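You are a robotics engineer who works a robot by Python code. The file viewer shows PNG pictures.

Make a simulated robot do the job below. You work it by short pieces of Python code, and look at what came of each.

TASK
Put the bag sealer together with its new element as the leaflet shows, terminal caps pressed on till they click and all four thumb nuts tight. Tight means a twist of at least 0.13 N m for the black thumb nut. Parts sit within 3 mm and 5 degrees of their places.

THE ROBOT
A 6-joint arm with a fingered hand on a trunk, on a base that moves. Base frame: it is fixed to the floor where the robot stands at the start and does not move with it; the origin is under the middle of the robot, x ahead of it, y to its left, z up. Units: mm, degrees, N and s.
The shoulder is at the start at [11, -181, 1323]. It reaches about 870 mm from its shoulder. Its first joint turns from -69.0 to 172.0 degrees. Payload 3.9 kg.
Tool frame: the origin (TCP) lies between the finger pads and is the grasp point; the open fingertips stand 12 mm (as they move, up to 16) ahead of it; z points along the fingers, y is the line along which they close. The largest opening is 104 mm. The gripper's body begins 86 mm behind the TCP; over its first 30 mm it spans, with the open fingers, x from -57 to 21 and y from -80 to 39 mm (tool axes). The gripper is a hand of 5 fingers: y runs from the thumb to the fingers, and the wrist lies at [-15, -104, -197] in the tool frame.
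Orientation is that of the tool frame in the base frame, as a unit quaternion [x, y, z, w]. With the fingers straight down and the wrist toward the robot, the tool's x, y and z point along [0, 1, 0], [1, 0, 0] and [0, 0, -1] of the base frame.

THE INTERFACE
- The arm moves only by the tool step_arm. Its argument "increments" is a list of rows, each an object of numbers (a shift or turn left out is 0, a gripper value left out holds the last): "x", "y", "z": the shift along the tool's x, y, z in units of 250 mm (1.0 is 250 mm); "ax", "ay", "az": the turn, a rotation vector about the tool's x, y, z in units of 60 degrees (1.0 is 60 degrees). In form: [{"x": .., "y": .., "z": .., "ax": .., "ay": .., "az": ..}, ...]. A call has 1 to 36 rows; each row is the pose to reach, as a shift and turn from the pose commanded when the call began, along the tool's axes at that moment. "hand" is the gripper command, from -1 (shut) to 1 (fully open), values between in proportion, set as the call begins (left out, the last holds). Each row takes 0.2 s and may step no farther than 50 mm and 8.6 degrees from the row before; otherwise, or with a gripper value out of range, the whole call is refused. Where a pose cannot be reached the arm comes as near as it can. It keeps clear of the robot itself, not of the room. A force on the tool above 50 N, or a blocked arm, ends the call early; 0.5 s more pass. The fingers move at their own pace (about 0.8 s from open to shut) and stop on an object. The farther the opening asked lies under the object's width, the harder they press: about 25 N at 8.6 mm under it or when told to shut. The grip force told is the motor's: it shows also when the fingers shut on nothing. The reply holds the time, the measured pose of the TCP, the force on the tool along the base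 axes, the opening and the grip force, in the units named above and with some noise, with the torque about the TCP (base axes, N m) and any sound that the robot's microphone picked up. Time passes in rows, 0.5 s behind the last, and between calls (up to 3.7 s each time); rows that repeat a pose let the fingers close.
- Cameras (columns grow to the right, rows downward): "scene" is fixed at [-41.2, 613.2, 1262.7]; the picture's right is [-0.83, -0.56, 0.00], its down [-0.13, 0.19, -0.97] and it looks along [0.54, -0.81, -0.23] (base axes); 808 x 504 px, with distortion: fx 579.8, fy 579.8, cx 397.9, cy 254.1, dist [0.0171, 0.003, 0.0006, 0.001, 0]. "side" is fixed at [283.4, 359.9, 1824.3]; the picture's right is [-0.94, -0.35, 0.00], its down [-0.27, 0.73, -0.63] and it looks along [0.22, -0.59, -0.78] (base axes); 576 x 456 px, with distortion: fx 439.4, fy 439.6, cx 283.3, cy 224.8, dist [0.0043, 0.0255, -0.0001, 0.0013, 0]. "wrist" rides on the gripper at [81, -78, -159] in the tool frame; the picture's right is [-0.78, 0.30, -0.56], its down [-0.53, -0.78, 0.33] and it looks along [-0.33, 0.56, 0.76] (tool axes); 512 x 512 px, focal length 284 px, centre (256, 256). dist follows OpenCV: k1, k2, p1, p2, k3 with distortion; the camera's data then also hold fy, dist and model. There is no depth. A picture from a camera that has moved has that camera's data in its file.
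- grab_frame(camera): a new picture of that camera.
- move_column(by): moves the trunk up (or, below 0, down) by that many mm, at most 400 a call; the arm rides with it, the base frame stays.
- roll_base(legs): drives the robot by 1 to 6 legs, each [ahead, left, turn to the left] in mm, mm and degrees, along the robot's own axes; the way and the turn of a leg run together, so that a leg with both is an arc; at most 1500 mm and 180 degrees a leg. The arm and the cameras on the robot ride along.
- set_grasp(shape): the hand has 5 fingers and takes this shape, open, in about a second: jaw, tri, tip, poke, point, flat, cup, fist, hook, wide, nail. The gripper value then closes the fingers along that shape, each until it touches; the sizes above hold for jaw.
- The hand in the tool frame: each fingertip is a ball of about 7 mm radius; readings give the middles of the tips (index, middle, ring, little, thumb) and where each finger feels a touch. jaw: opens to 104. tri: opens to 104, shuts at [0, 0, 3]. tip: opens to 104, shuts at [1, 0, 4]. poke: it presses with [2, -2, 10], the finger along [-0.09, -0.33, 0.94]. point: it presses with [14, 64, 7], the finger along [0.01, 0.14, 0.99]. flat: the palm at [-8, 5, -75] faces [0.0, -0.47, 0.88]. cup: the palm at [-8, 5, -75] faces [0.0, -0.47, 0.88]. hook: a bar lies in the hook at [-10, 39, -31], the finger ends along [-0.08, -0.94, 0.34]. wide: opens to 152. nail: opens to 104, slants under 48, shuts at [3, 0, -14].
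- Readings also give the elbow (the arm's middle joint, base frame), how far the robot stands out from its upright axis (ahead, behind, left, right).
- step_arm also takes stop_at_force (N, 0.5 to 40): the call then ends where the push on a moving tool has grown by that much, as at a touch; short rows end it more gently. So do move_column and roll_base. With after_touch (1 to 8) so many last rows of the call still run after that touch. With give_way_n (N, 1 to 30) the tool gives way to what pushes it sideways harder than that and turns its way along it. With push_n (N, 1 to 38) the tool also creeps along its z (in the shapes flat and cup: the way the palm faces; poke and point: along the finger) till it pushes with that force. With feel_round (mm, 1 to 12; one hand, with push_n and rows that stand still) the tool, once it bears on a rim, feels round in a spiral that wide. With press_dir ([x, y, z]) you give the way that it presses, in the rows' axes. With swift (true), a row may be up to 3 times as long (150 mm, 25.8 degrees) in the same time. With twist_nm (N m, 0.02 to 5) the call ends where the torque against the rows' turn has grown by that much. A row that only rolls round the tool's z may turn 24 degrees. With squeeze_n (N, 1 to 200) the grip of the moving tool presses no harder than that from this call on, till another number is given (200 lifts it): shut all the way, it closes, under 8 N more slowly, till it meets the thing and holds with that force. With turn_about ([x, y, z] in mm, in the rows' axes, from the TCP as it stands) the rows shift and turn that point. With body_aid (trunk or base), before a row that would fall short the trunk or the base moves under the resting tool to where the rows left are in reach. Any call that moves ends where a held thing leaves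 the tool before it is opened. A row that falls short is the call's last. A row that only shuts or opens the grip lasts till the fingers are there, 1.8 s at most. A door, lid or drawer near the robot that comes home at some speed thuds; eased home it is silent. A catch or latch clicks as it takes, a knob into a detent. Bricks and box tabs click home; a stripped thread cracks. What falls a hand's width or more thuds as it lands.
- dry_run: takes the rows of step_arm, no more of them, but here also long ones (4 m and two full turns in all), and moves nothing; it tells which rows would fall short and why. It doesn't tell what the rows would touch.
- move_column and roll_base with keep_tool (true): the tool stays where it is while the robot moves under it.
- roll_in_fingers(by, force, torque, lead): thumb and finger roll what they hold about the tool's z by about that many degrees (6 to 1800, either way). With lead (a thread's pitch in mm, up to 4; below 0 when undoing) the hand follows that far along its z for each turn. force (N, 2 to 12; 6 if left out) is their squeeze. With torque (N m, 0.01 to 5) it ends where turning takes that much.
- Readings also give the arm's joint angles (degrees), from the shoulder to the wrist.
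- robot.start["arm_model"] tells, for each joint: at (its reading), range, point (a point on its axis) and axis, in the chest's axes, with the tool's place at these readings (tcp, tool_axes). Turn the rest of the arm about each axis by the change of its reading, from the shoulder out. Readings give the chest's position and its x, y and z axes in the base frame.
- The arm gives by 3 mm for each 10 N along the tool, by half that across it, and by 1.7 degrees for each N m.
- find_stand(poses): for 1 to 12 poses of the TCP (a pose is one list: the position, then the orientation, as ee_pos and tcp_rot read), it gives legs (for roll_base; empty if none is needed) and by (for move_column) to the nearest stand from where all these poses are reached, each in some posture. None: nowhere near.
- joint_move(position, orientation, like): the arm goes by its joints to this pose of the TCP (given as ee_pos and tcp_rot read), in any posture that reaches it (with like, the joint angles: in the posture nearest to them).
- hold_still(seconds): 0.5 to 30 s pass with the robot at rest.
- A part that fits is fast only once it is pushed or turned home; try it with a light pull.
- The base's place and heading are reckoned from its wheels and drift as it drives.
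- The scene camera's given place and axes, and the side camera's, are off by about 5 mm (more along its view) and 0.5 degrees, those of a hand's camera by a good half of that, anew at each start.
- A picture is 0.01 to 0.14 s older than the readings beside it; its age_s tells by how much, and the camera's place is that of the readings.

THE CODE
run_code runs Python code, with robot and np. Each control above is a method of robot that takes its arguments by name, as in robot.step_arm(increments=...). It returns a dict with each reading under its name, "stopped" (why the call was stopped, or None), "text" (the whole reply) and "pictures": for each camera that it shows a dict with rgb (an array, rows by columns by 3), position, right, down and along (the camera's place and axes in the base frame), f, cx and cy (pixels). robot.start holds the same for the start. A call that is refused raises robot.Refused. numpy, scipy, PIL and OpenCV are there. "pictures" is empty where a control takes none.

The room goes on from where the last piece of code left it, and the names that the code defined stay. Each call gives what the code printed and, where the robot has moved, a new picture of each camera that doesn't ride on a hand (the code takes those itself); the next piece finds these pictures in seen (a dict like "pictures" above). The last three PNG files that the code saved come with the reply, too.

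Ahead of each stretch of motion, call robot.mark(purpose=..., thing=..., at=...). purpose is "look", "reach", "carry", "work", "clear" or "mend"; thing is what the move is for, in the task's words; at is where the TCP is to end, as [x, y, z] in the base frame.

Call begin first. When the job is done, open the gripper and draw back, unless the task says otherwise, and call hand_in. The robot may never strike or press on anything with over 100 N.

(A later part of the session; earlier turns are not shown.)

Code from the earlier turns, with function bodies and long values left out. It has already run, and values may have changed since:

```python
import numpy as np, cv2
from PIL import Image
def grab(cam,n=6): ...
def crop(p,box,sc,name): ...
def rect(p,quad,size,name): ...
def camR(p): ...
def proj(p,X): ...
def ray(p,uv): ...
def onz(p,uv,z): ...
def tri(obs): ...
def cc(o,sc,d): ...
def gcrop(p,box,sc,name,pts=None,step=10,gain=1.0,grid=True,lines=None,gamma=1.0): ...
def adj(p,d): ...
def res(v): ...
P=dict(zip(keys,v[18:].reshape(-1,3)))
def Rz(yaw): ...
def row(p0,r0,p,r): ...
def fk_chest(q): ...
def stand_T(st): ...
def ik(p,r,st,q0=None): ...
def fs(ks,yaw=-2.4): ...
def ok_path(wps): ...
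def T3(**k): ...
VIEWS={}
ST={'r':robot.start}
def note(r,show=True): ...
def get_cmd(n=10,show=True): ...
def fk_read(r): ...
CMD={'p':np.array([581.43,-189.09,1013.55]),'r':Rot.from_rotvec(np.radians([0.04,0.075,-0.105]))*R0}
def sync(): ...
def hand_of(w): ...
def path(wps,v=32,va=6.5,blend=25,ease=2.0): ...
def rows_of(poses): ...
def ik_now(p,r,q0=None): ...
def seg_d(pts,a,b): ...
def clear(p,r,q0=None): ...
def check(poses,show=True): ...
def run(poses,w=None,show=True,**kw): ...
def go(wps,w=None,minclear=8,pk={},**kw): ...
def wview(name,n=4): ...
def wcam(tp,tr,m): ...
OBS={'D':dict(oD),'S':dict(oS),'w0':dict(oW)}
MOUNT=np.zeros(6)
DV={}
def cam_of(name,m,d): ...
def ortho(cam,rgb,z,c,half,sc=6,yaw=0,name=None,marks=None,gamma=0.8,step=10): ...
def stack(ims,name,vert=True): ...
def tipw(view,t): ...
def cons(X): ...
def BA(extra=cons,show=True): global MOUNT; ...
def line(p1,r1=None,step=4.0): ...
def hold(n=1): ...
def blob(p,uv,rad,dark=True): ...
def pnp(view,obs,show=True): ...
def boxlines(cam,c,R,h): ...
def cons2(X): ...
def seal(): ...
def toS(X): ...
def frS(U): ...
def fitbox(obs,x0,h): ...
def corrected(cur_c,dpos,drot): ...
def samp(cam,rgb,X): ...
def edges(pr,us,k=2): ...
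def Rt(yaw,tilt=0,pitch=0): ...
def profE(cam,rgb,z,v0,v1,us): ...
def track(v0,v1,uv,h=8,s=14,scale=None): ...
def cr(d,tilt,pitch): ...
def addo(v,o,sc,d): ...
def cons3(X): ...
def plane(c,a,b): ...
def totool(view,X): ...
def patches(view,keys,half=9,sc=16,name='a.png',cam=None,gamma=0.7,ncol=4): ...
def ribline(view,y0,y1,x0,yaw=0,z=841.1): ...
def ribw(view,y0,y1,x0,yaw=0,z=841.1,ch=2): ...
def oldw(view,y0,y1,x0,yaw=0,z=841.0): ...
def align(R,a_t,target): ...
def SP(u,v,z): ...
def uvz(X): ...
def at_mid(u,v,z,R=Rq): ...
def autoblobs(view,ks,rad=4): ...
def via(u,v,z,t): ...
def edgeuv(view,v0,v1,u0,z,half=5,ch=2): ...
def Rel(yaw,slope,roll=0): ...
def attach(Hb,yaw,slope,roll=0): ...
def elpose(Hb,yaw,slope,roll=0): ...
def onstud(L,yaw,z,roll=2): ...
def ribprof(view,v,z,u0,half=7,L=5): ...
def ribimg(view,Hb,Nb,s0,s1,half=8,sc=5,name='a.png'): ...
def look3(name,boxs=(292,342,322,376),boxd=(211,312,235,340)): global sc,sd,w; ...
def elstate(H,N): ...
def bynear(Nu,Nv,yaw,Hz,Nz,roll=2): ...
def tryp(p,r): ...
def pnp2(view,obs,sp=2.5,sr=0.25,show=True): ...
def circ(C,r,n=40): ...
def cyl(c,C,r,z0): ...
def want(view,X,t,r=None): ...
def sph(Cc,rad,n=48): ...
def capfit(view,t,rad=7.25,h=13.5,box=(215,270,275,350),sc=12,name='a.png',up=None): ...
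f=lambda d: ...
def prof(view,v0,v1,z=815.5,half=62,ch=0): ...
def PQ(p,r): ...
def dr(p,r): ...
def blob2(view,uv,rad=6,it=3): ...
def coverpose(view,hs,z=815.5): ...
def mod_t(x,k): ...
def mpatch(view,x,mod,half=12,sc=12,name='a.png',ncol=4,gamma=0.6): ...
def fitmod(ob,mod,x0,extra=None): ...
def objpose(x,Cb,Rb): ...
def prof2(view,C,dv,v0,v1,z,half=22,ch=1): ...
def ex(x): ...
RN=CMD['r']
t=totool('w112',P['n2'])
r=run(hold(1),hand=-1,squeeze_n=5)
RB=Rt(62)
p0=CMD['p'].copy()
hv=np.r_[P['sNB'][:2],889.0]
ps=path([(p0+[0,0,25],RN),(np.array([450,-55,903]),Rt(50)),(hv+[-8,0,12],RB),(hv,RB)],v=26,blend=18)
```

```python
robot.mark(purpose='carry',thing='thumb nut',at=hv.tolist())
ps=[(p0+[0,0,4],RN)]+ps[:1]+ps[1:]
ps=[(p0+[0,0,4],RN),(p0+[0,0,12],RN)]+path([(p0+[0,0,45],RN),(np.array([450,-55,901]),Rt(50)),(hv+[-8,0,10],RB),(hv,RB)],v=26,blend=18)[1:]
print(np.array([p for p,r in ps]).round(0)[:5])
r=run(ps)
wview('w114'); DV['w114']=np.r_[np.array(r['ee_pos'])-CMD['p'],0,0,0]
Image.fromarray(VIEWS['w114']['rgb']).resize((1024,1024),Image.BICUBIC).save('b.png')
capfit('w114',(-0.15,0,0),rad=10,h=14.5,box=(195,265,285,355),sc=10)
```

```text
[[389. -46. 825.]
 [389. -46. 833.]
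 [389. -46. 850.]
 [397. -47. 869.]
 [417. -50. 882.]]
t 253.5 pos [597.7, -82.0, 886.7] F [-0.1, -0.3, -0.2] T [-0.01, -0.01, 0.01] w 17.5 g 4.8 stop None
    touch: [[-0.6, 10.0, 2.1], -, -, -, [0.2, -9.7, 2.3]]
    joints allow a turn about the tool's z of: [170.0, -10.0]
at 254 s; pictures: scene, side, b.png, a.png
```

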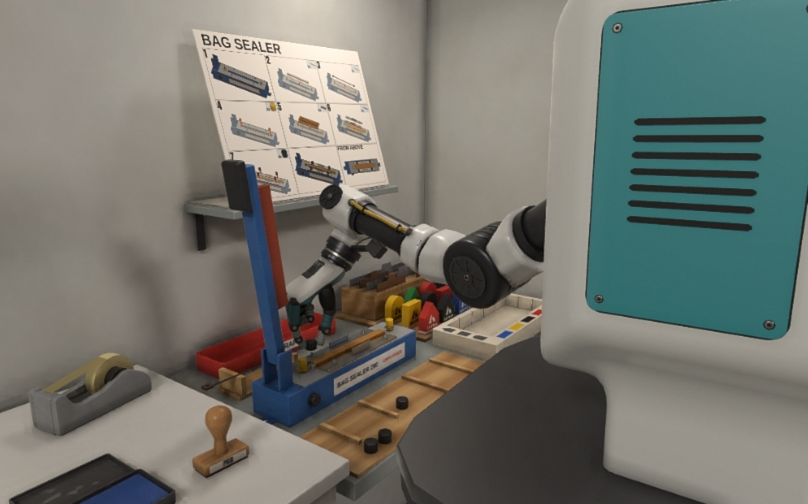

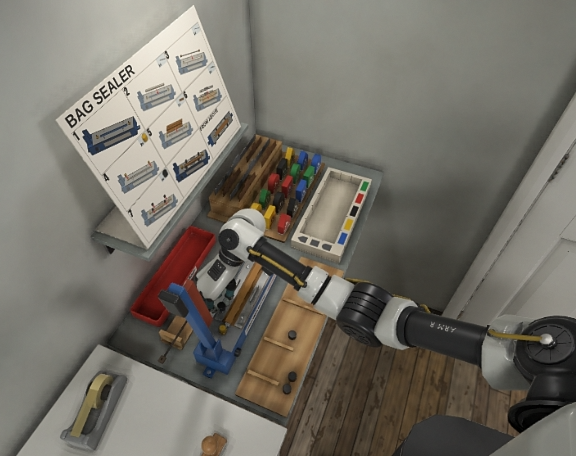

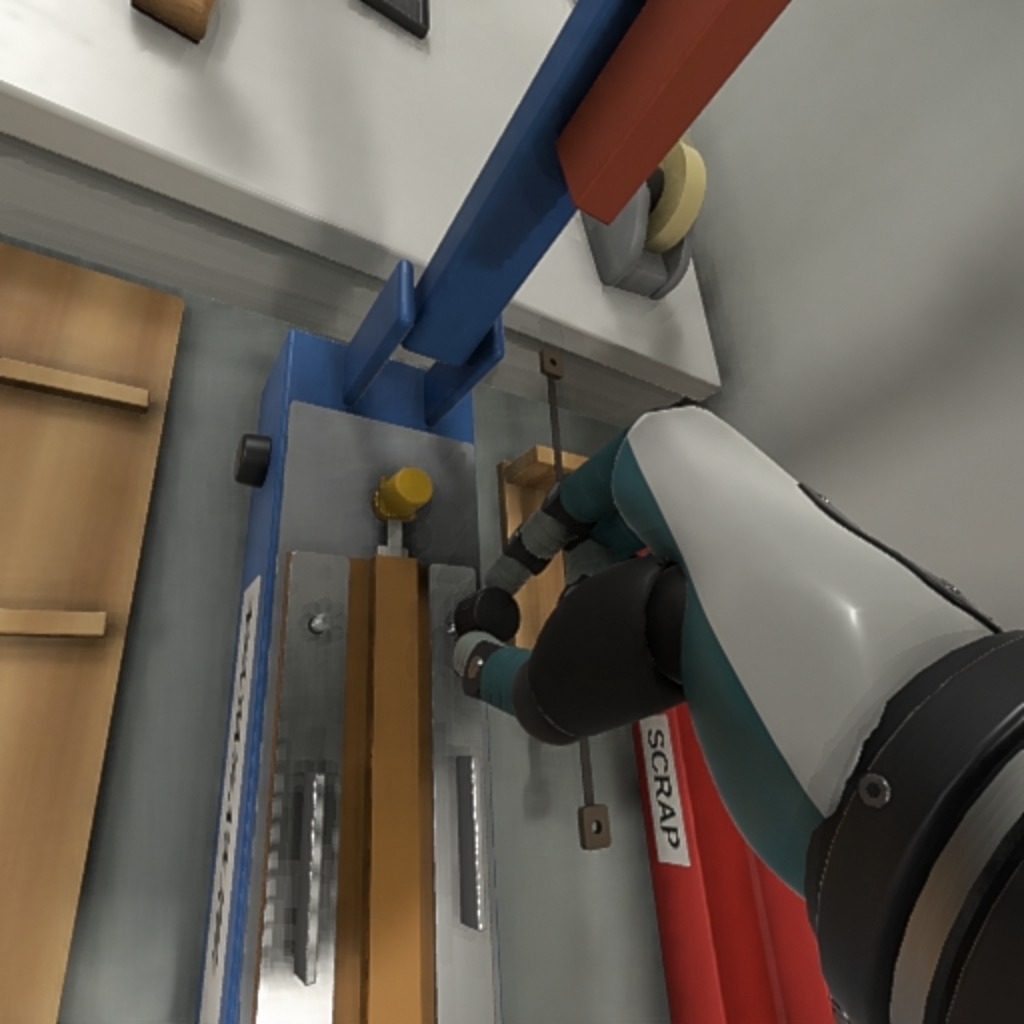

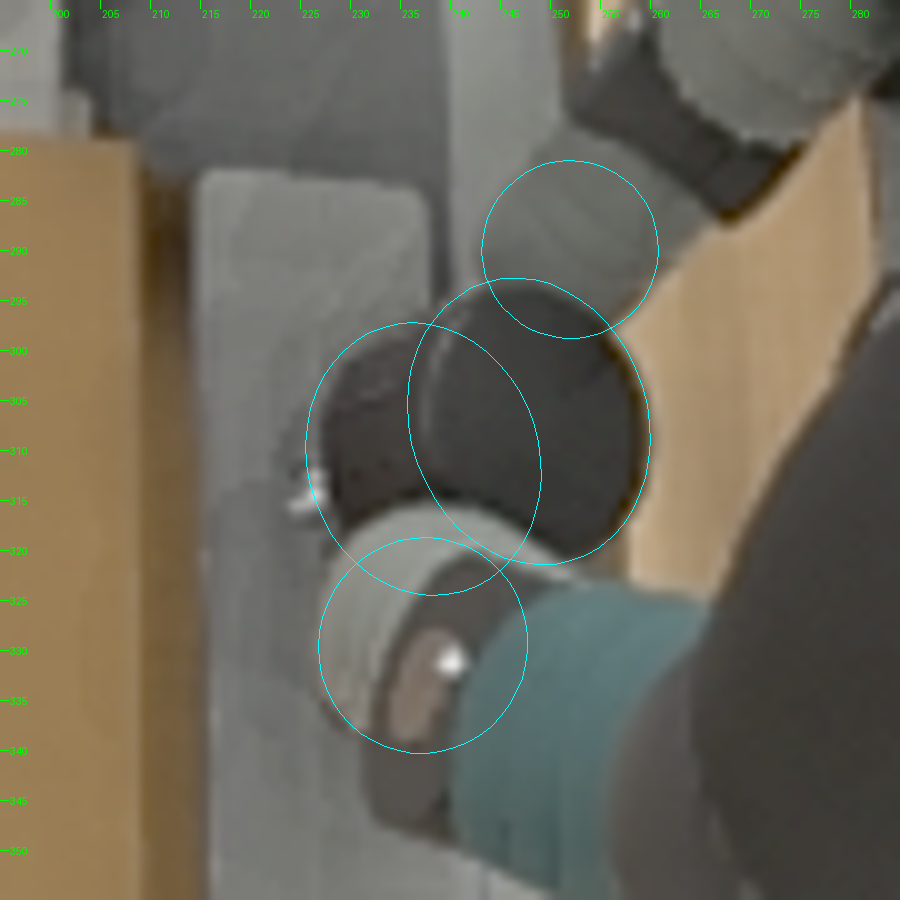

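```python
org=patches('w114',['sNF','capA','oFh','oN','sNB','rNF1'],half=10,sc=14,ncol=3); print(org)
for k in ['sNF','capA','oFh','oN','sNB']: print(k,proj(cam_of('w114',MOUNT,DV['w114']),P[k]).round(1))
print(list(OBS)[-6:], [list(OBS[k]) for k in list(OBS)[-8:]])
```

```text
{'sNF': (154, 299), 'capA': (199, 231), 'oFh': (289, 404), 'oN': (266, 171), 'sNB': (223, 302), 'rNF1': (258, 212)}
sNF [[163.6 309.2]]
capA [[208.5 241.2]]
oFh [[299.3 414.1]]
oN [[276.  181.1]]
sNB [[233.1 312.4]]
['w105', 'w106', 'w108', 'w109', 'w111', 'w112'] [['capA', 'sNF', 'sFF', 'pFF', 'rNF2', 'rNB2', 'rFB1', 'rFB2'], ['capA', 'sNF', 'sFF', 'pFF', 'rNF2', 'rNB2', 'rFB1', 'rFB2'], ['b2N', 'n4', 'n3', 'n2', 'n1', 'capA'], ['b2N', 'n4', 'n3', 'n2', 'n1', 'capA'], ['capA', 'sNB', 'pFF', 'rNF2', 'rNB2', 'rFB1', 'rFB2'], ['capA', 'sNB', 'pFF', 'rNF2', 'rNB2', 'rFB1', 'rFB2', 'sNF'], ['n2', 'n3', 'n4', 'capA'], ['n2', 'n3', 'n4', 'capA']]
at 254 s; pictures: a.png
```

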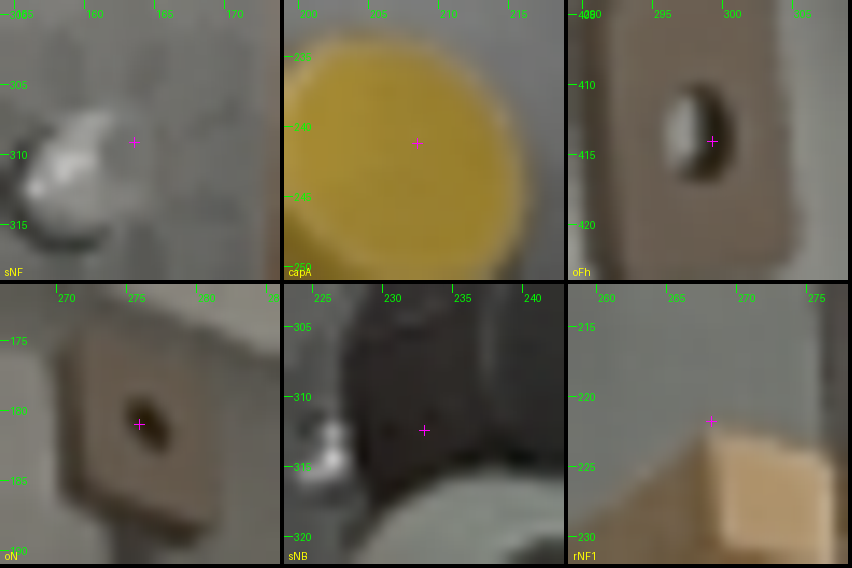

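```python
c=pnp2('w114',{'sNF':(162.2,310.3),'capA':(207.2,242.9),'rNF1':(268.0,222.2),'oFh':(298.5,413.6),'oN':(276.6,181.1)})
L=cyl(c,P['sNF'],2.5,859.2)+cyl(c,P['sNB'],2.5,859.2)+cyl(c,P['capA'],7.25,866)
gcrop(VIEWS['w114'],(135,225,265,335),8,'a.png',lines=L,gamma=0.7)
print(totool('w114',P['sNB']))
sc=grab('scene'); gcrop(sc,(285,320,345,380),14,'b.png',gamma=0.7)
```

```text
w114 [ 0.44  0.57 -0.21 -0.33  0.71 -0.05] {'sNF': [0.3, 0.0], 'capA': [-0.0, -0.3], 'rNF1': [0.1, -0.1], 'oFh': [-0.1, 0.2], 'oN': [-0.6, 0.1]}
[-0.07 -0.46 22.76]
at 254 s; pictures: a.png, b.png
```

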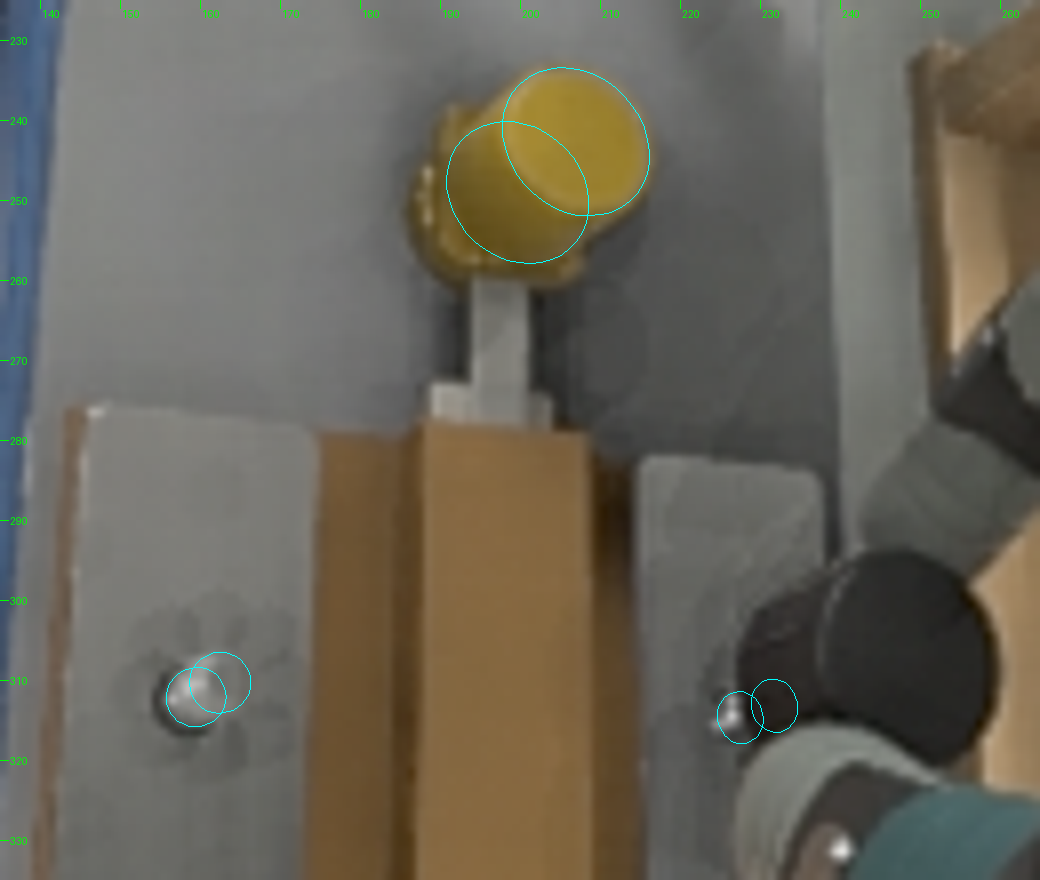

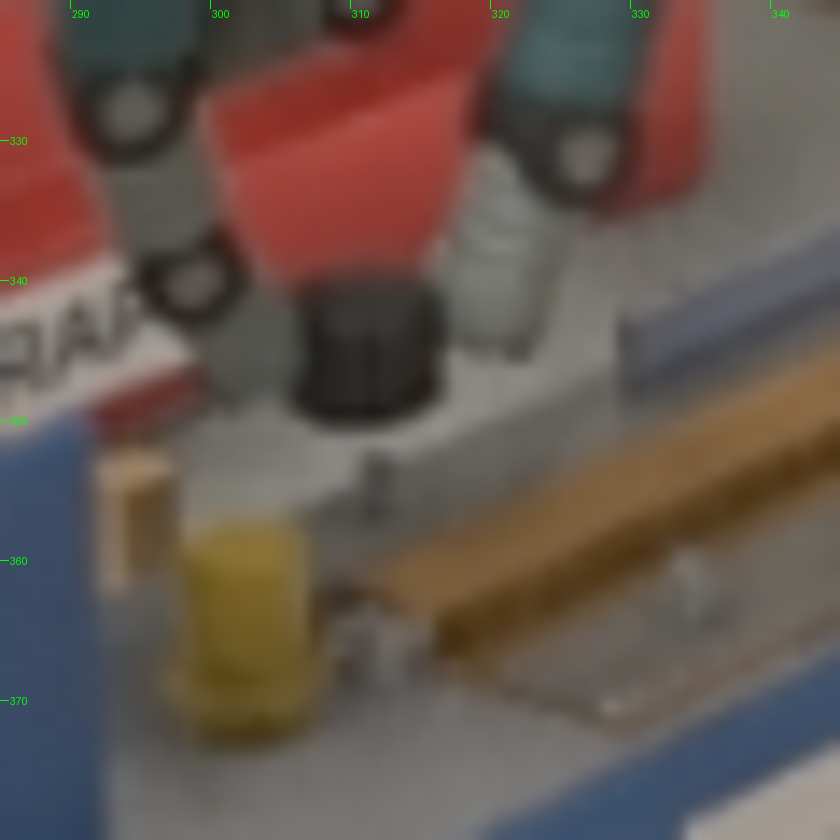

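```python
p0=CMD['p'].copy(); d=RB.apply([0.05,-0.45,0])
ps=[(p0+d+[0,0,-z],RB) for z in (3,6,7.5,9,10.5,12,13.5)]
robot.mark(purpose='carry',thing='thumb nut',at=(p0+d+[0,0,-9]).tolist())
r=run(ps,stop_at_force=2); print(CMD['p'], r['fingertips'])
wview('w115'); DV['w115']=DV['w114'].copy()
capfit('w115',(-0.15,0,0),rad=9.6,h=14,box=(195,265,285,355),sc=10)
sc=grab('scene'); gcrop(sc,(285,320,345,380),14,'b.png',gamma=0.7)
```

```text
t 255.2 pos [598.3, -80.6, 875.0] F [-1.0, -0.6, 0.6] T [0.01, 0.02, 0.0] w 16.7 g 5.2 stop None
    touch: [[-1.3, 9.6, 2.9], -, -, -, [-0.8, -9.7, 3.5]]
    joints allow a turn about the tool's z of: [170.0, -10.0]
cmd [597.64 -82.88 875.22] rot err [-0.03  0.01 62.02] rms 0.40642228449577356
[597.64 -82.88 875.22] [[0.1, 14.2, 3.9], [-9.0, -2.1, -57.8], [-24.9, -5.2, -63.8], [-36.6, -6.0, -68.9], [-0.3, -16.2, 3.2]]
at 255 s; pictures: scene, side, a.png, b.png
```

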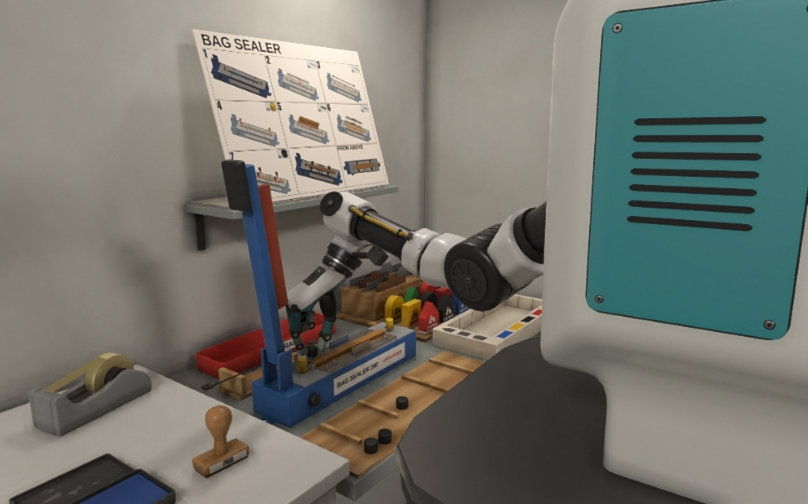

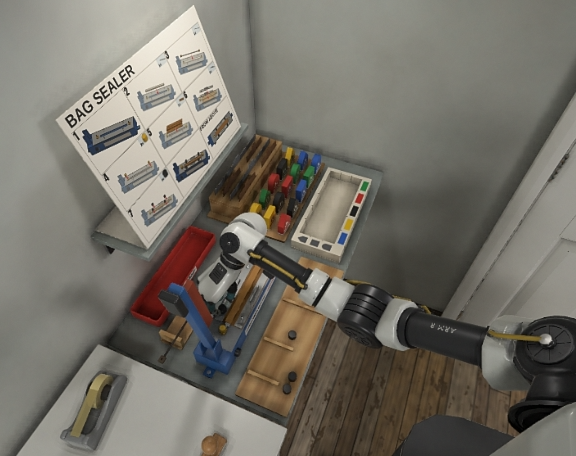

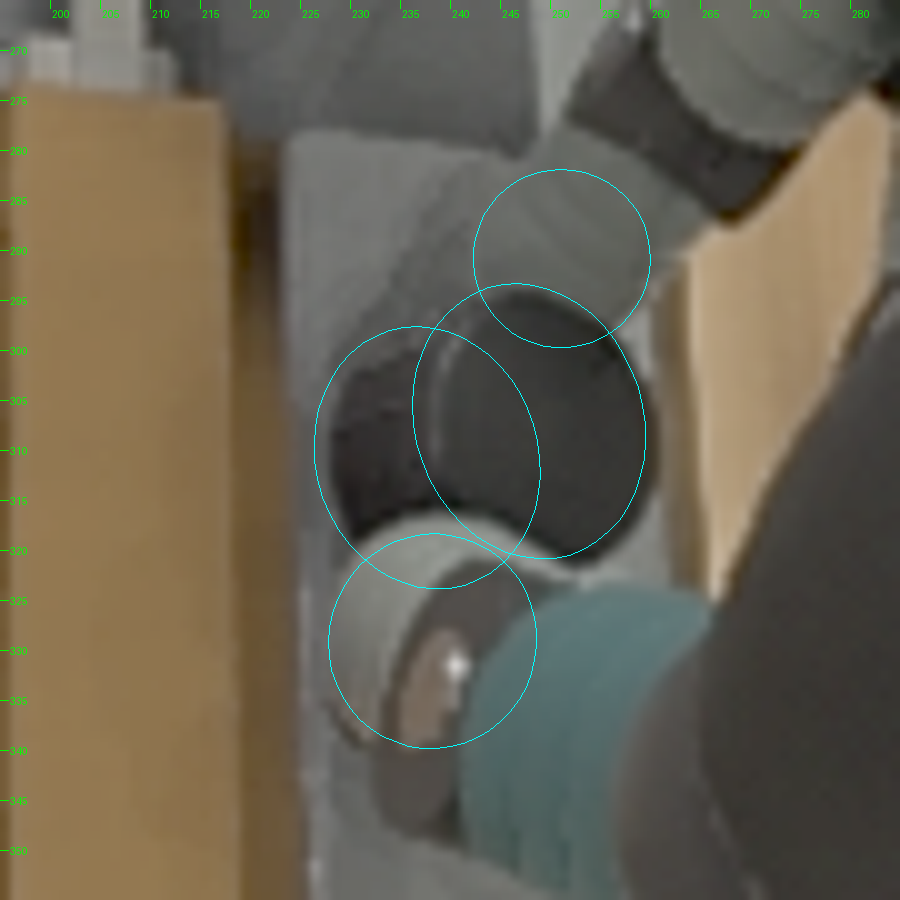

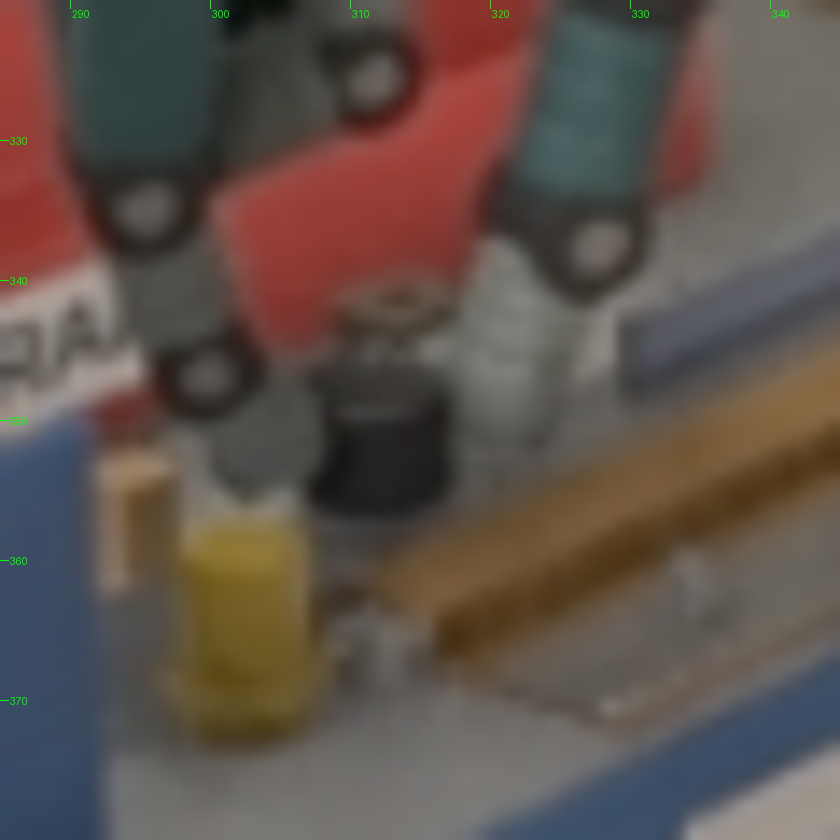

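```python
def meanFT(n=12):
    rs=[robot.grab_frame(camera='side') for i in range(n)]
    F=np.array([q['wrist_force'] for q in rs]);T=np.array([q['torque'] for q in rs]);E=np.array([q['ee_pos'] for q in rs])
    print('F',F.mean(0).round(2),F.std(0).round(2),'T',T.mean(0).round(3),T.std(0).round(3),'ee',E.mean(0).round(1),'t',rs[0]['time_s'],rs[-1]['time_s'],'w',np.mean([q['width'] for q in rs]).round(1))
    return F.mean(0),T.mean(0)
meanFT()
org=patches('w115',['sNF','capA','oFh','oN','rNF1'],half=12,sc=12,ncol=3); print(org)
```

```text
Traceback (most recent call last):
  File "code249", line 6, in <module>
    meanFT()
    ~~~~~~^^
  File "code249", line 3, in meanFT
    F=np.array([q['wrist_force'] for q in rs]);T=np.array([q['torque'] for q in rs]);E=np.array([q['ee_pos'] for q in rs])
                ~^^^^^^^^^^^^^^^
KeyError: 'wrist_force'
at 255 s; pictures: none, as the robot has not moved
```

```python
q=robot.grab_frame(camera='side'); print([k for k in q], q['text'])
org=patches('w115',['sNF','capA','oFh','oN','rNF1'],half=12,sc=12,ncol=3); print(org)
```

```text
['stopped', 'text', 'taken', 'pictures'] taken
{'sNF': (157, 293), 'capA': (203, 223), 'oFh': (297, 403), 'oN': (271, 162), 'rNF1': (264, 204)}
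at 255 s; pictures: a.png
```

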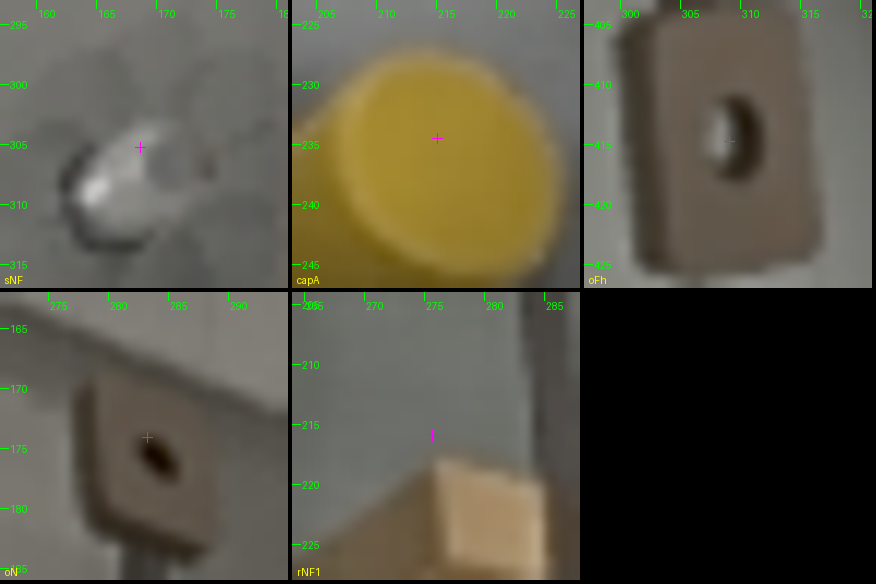

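```python
c=pnp2('w115',{'sNF':(170.3,306.6),'capA':(216.1,236.8),'rNF1':(275.8,217.8),'oFh':(309.4,414.6),'oN':(284.2,175.8)})
print(totool('w115',P['sNB']), tipw('w115',(0,0,0)))
L=cyl(c,P['sNF'],2.5,859.2)+cyl(c,np.r_[P['sNB'][:2],876.5],9.6,862.5)+cyl(c,P['capA'],7.25,866)
gcrop(VIEWS['w115'],(145,220,275,335),8,'a.png',lines=L,gamma=0.6)
```

```text
w115 [-1.29  1.    1.73 -0.23  0.75 -0.03] {'sNF': [0.2, 0.0], 'capA': [0.0, -0.2], 'rNF1': [0.1, -0.2], 'oFh': [-0.1, 0.2], 'oN': [-0.7, 0.2]}
[-1.23  0.29 10.9 ] [596.36 -81.87 876.95]
at 255 s; pictures: a.png
```

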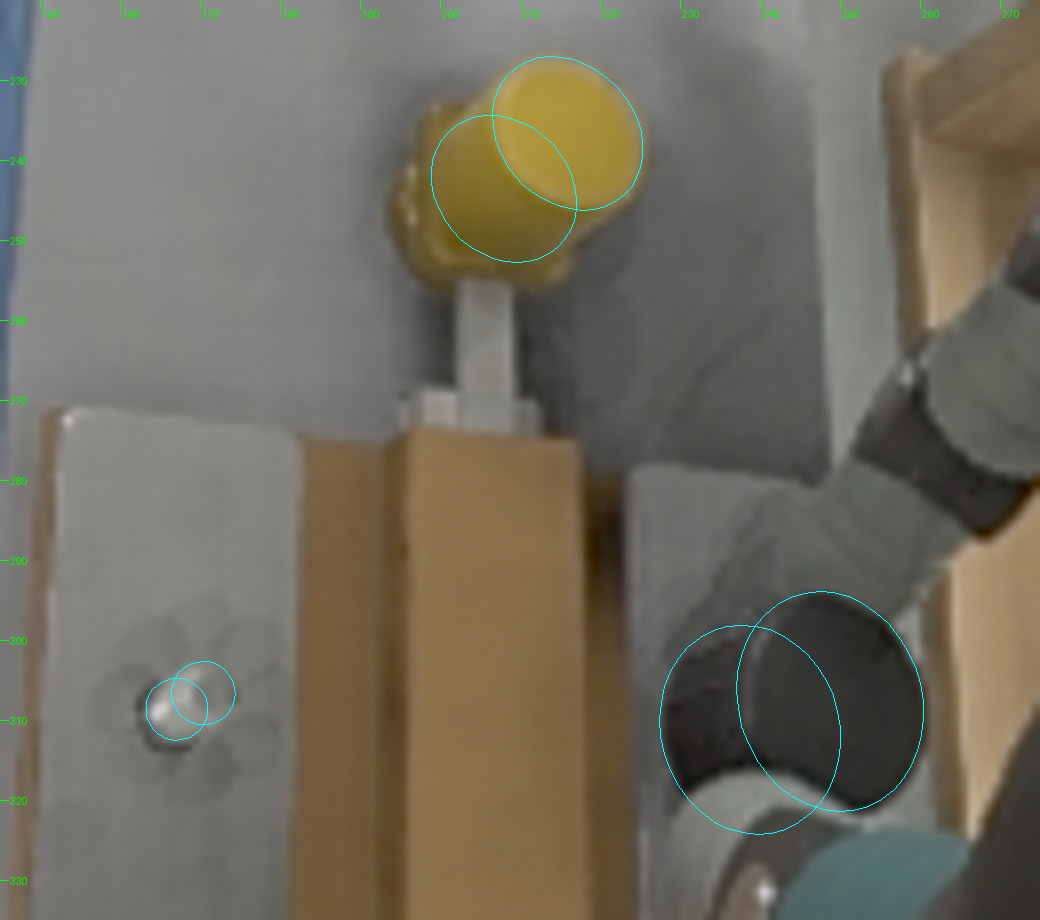

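```python
p0=CMD['p'].copy(); d=RB.apply([-0.7,0.1,0])
ps=[(p0+d*min(1,z)+[0,0,-z],RB) for z in (0.7,1.4,2.1,2.8)]+[(p0+d+[0,0,-2.8],RB)]*2
robot.mark(purpose='work',thing='thumb nut',at=(p0+d+[0,0,-2]).tolist())
r=run(ps,stop_at_force=2); print(CMD['p'], r['fingertips'])
wview('w116'); DV['w116']=DV['w115'].copy()
capfit('w116',(-0.15,0,0),rad=9.6,h=14,box=(195,265,285,355),sc=10)
sc=grab('scene'); gcrop(sc,(285,320,345,380),14,'b.png',gamma=0.7)
```

```text
t 256.4 pos [597.9, -82.0, 874.6] F [-1.5, -0.2, 2.4] T [-0.02, 0.04, 0.04] w 16.0 g 5.5 stop stopped in row 4: the force on the tool changed by as much as was asked; the commanded pose now lies on the row's line, as far along as the tool got
    touch: [[-1.4, 10.0, 2.8], -, -, -, [-0.1, -10.4, 2.4]]
    joints allow a turn about the tool's z of: [170.0, -10.0]
    stopped in row 4: the force on the tool changed by as much as was asked; the commanded pose now lies on the row's line, as far along as the tool got
cmd [598.27 -83.   874.91] rot err [ 0.12 -0.04 62.01] rms 0.3740422768902283
[598.27 -83.   874.91] [[0.8, 13.7, 4.0], [-9.0, -2.1, -57.8], [-24.9, -5.2, -63.8], [-36.6, -6.0, -68.9], [1.5, -16.0, 3.0]]
at 256 s; pictures: scene, side, a.png, b.png
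```

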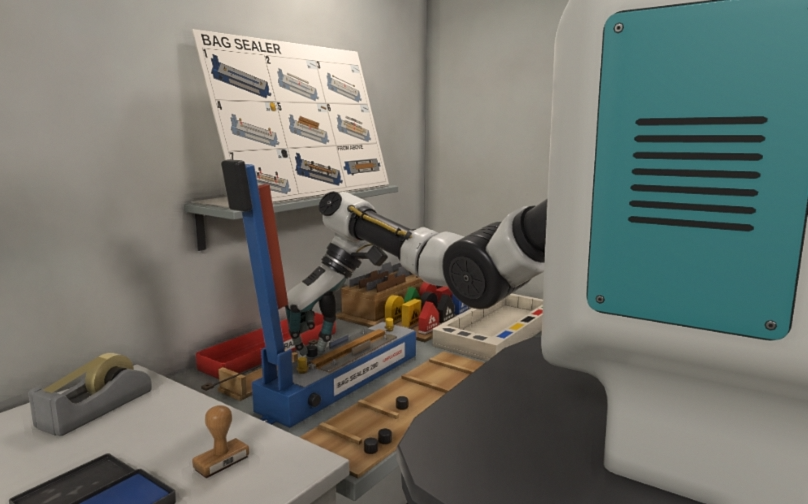

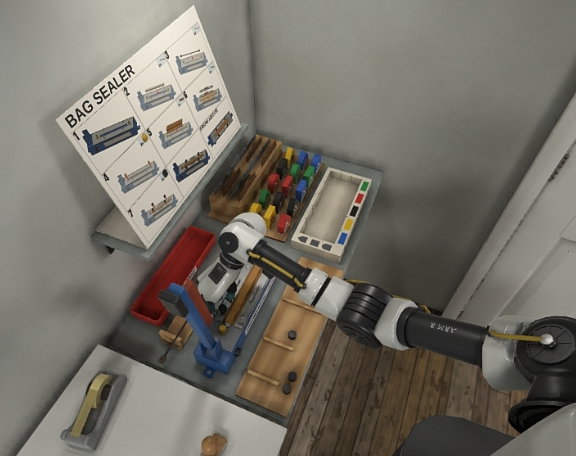

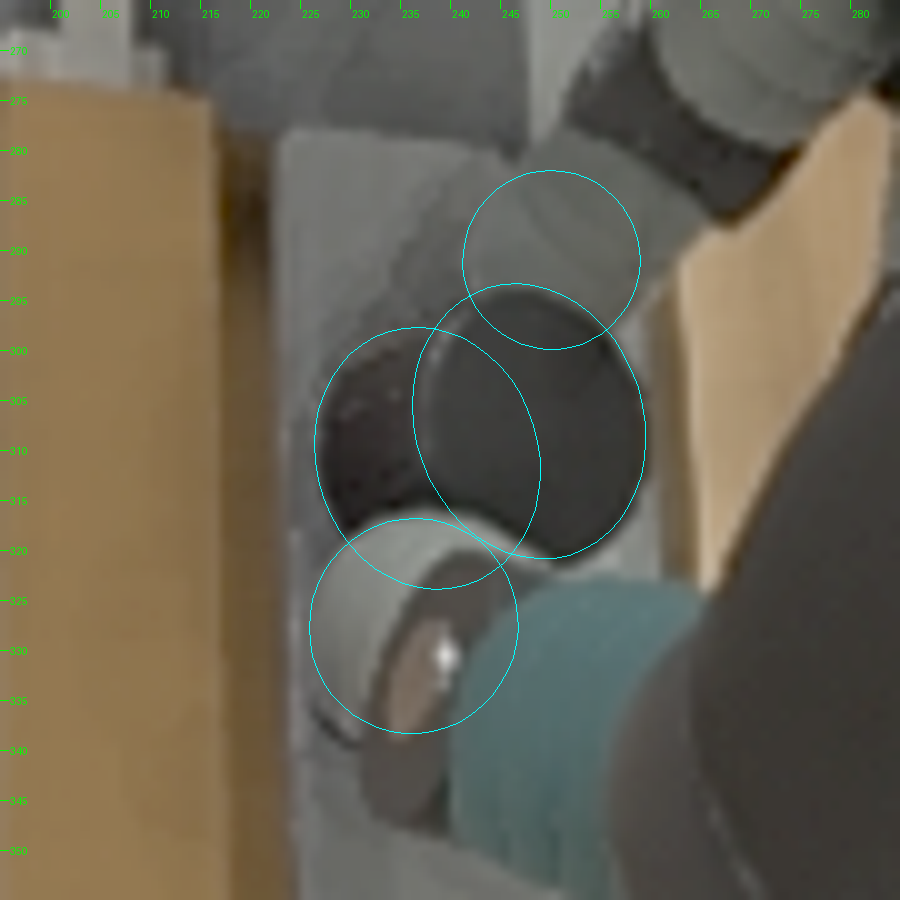

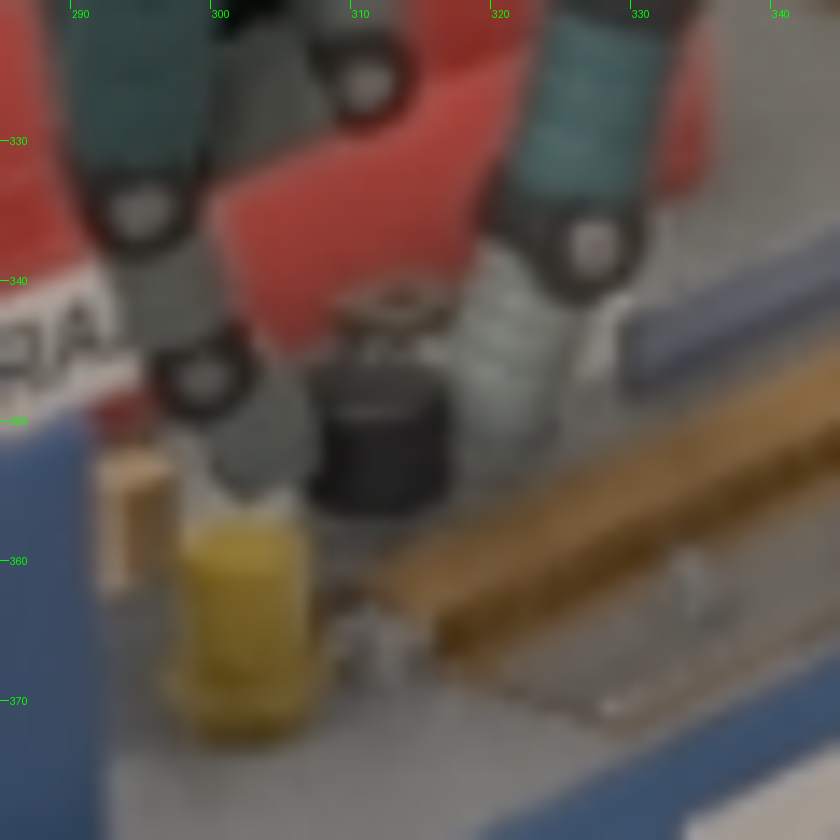

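```python
robot.mark(purpose='work',thing='thumb nut',at=(CMD['p']+[0,0,-2]).tolist())
r=robot.roll_in_fingers(by=540,force=6,torque=0.07,lead=1.2); note(r); print(r['text']); sync()
wview('w117'); DV['w117']=DV['w115'].copy()
capfit('w117',(-0.15,0,0),rad=9.6,h=14,box=(195,265,285,355),sc=10)
sc=grab('scene'); gcrop(sc,(285,320,345,380),14,'b.png',gamma=0.7)
```

```text
t 284.7 pos [597.8, -82.1, 872.3] F [-1.1, 1.9, 0.9] T [-0.01, 0.0, 0.0] w 22.3 g 0.0 stop None
    fingers rolled: 541.0
    strokes: 14
time_s: 284.7
ee_pos: [597.8, -82.1, 872.3]
tcp_rot: [0.242, 0.97, 0.0, -0.003]
wrist_force: [-1.1, 1.9, 0.9]
torque: [-0.01, 0.0, 0.0]
width: 22.3
gripper_force: 0.0
shape: tip
fingertips: [[7.1, 16.9, 3.9], [-8.7, -3.5, -48.7], [-25.0, -6.1, -57.6], [-36.4, -7.0, -64.1], [-6.2, -17.1, 3.3]]
joint angles: [47.3, 16.5, 0.0, 54.7, 46.3, -88.9, -68.2]
elbow: [265.2, -69.2, 1073.7]
trunk travel left (down, up): [-376.0, 82.0]
robot x, y, heading: [0.2, 205.2, -0.1]
stands out: [664.0, 284.0, 284.0, 438.0]
chest position: [-22.0, 201.3, 1272.3]
chest axes: [[0.9998, -0.0012, -0.0207], [0.0012, 1.0, 0.0028], [0.0207, -0.0028, 0.9998]]
fingers rolled: 541.0
strokes: 14
cmd [597.9  -83.07 873.12] rot err [ 0.08  0.03 61.98] rms 0.481145593477383
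at 285 s; pictures: scene, side, a.png, b.png
```

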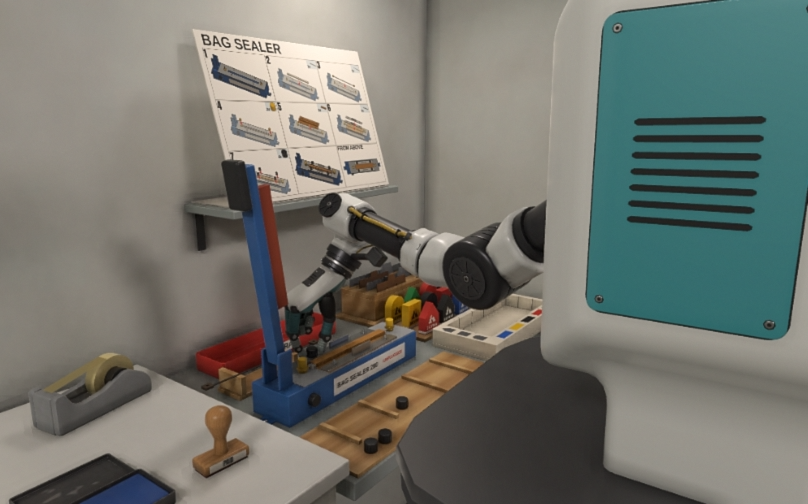

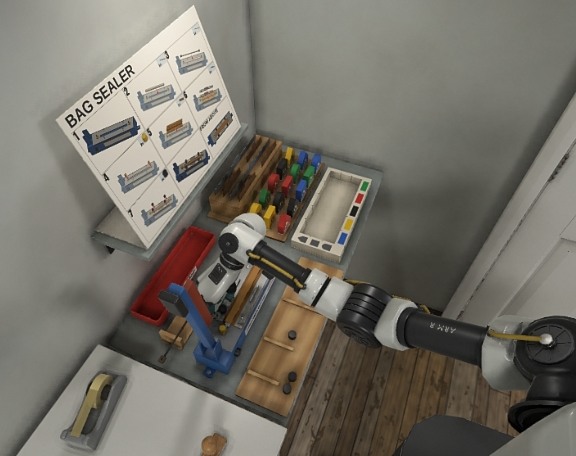

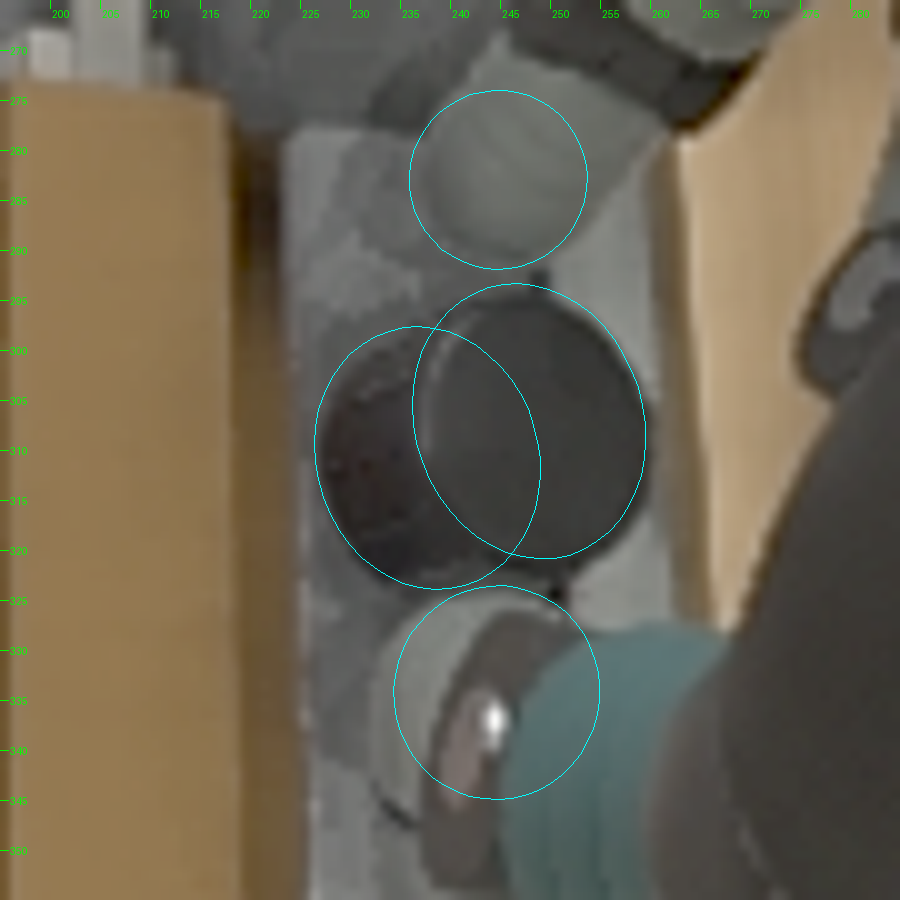

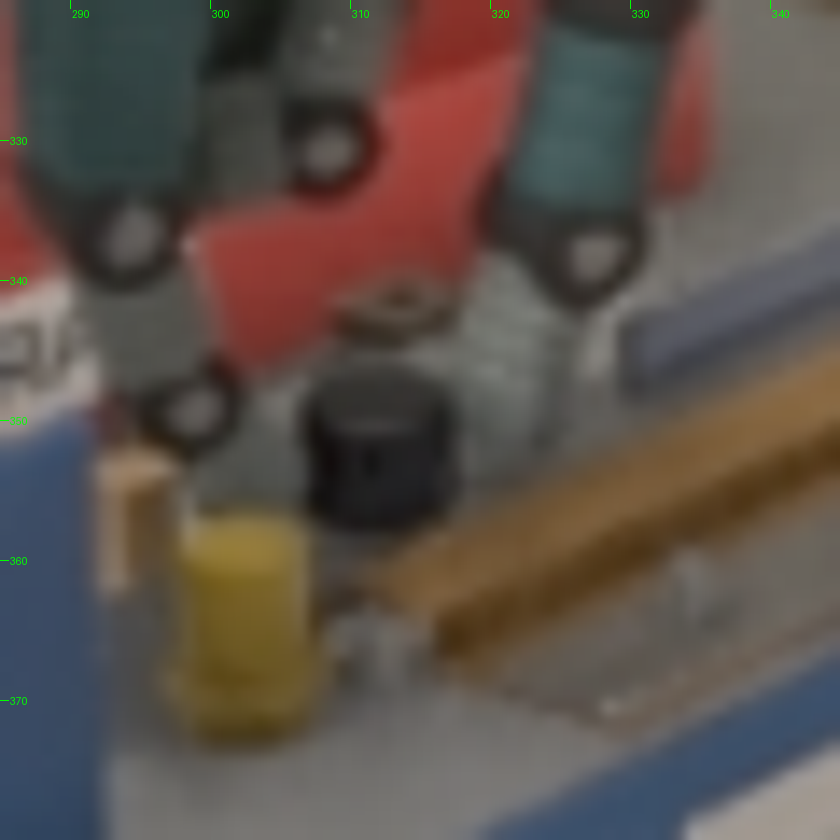

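```python
r=robot.roll_in_fingers(by=720,force=10,torque=0.07,lead=1.2); note(r); print(r['fingertips']); sync()
wview('w118'); DV['w118']=DV['w115'].copy()
capfit('w118',(-0.15,0,0),rad=9.6,h=14,box=(195,265,285,355),sc=10)
sc=grab('scene'); gcrop(sc,(285,320,345,380),14,'b.png',gamma=0.7)
```

```text
t 323.3 pos [599.3, -79.6, 872.9] F [7.8, 2.3, 1.8] T [-0.02, 0.01, 0.15] w 38.5 g 0.1 stop the twist at the wrist rose to the torque asked for
    touch: [-, -, -, -, [4.8, -33.5, 8.3]]
    fingers rolled: 535.0
    strokes: 13
    stopped: the twist at the wrist rose to the torque asked for
[[0.8, 26.0, 3.7], [-8.7, -4.4, -47.6], [-25.5, -7.9, -55.1], [-37.2, -8.5, -61.7], [0.2, -28.1, 3.0]]
cmd [595.   -79.6  869.73] rot err [ 0.44  0.21 61.09] rms 0.5623143605887619
at 323 s; pictures: scene, side, a.png, b.png
```

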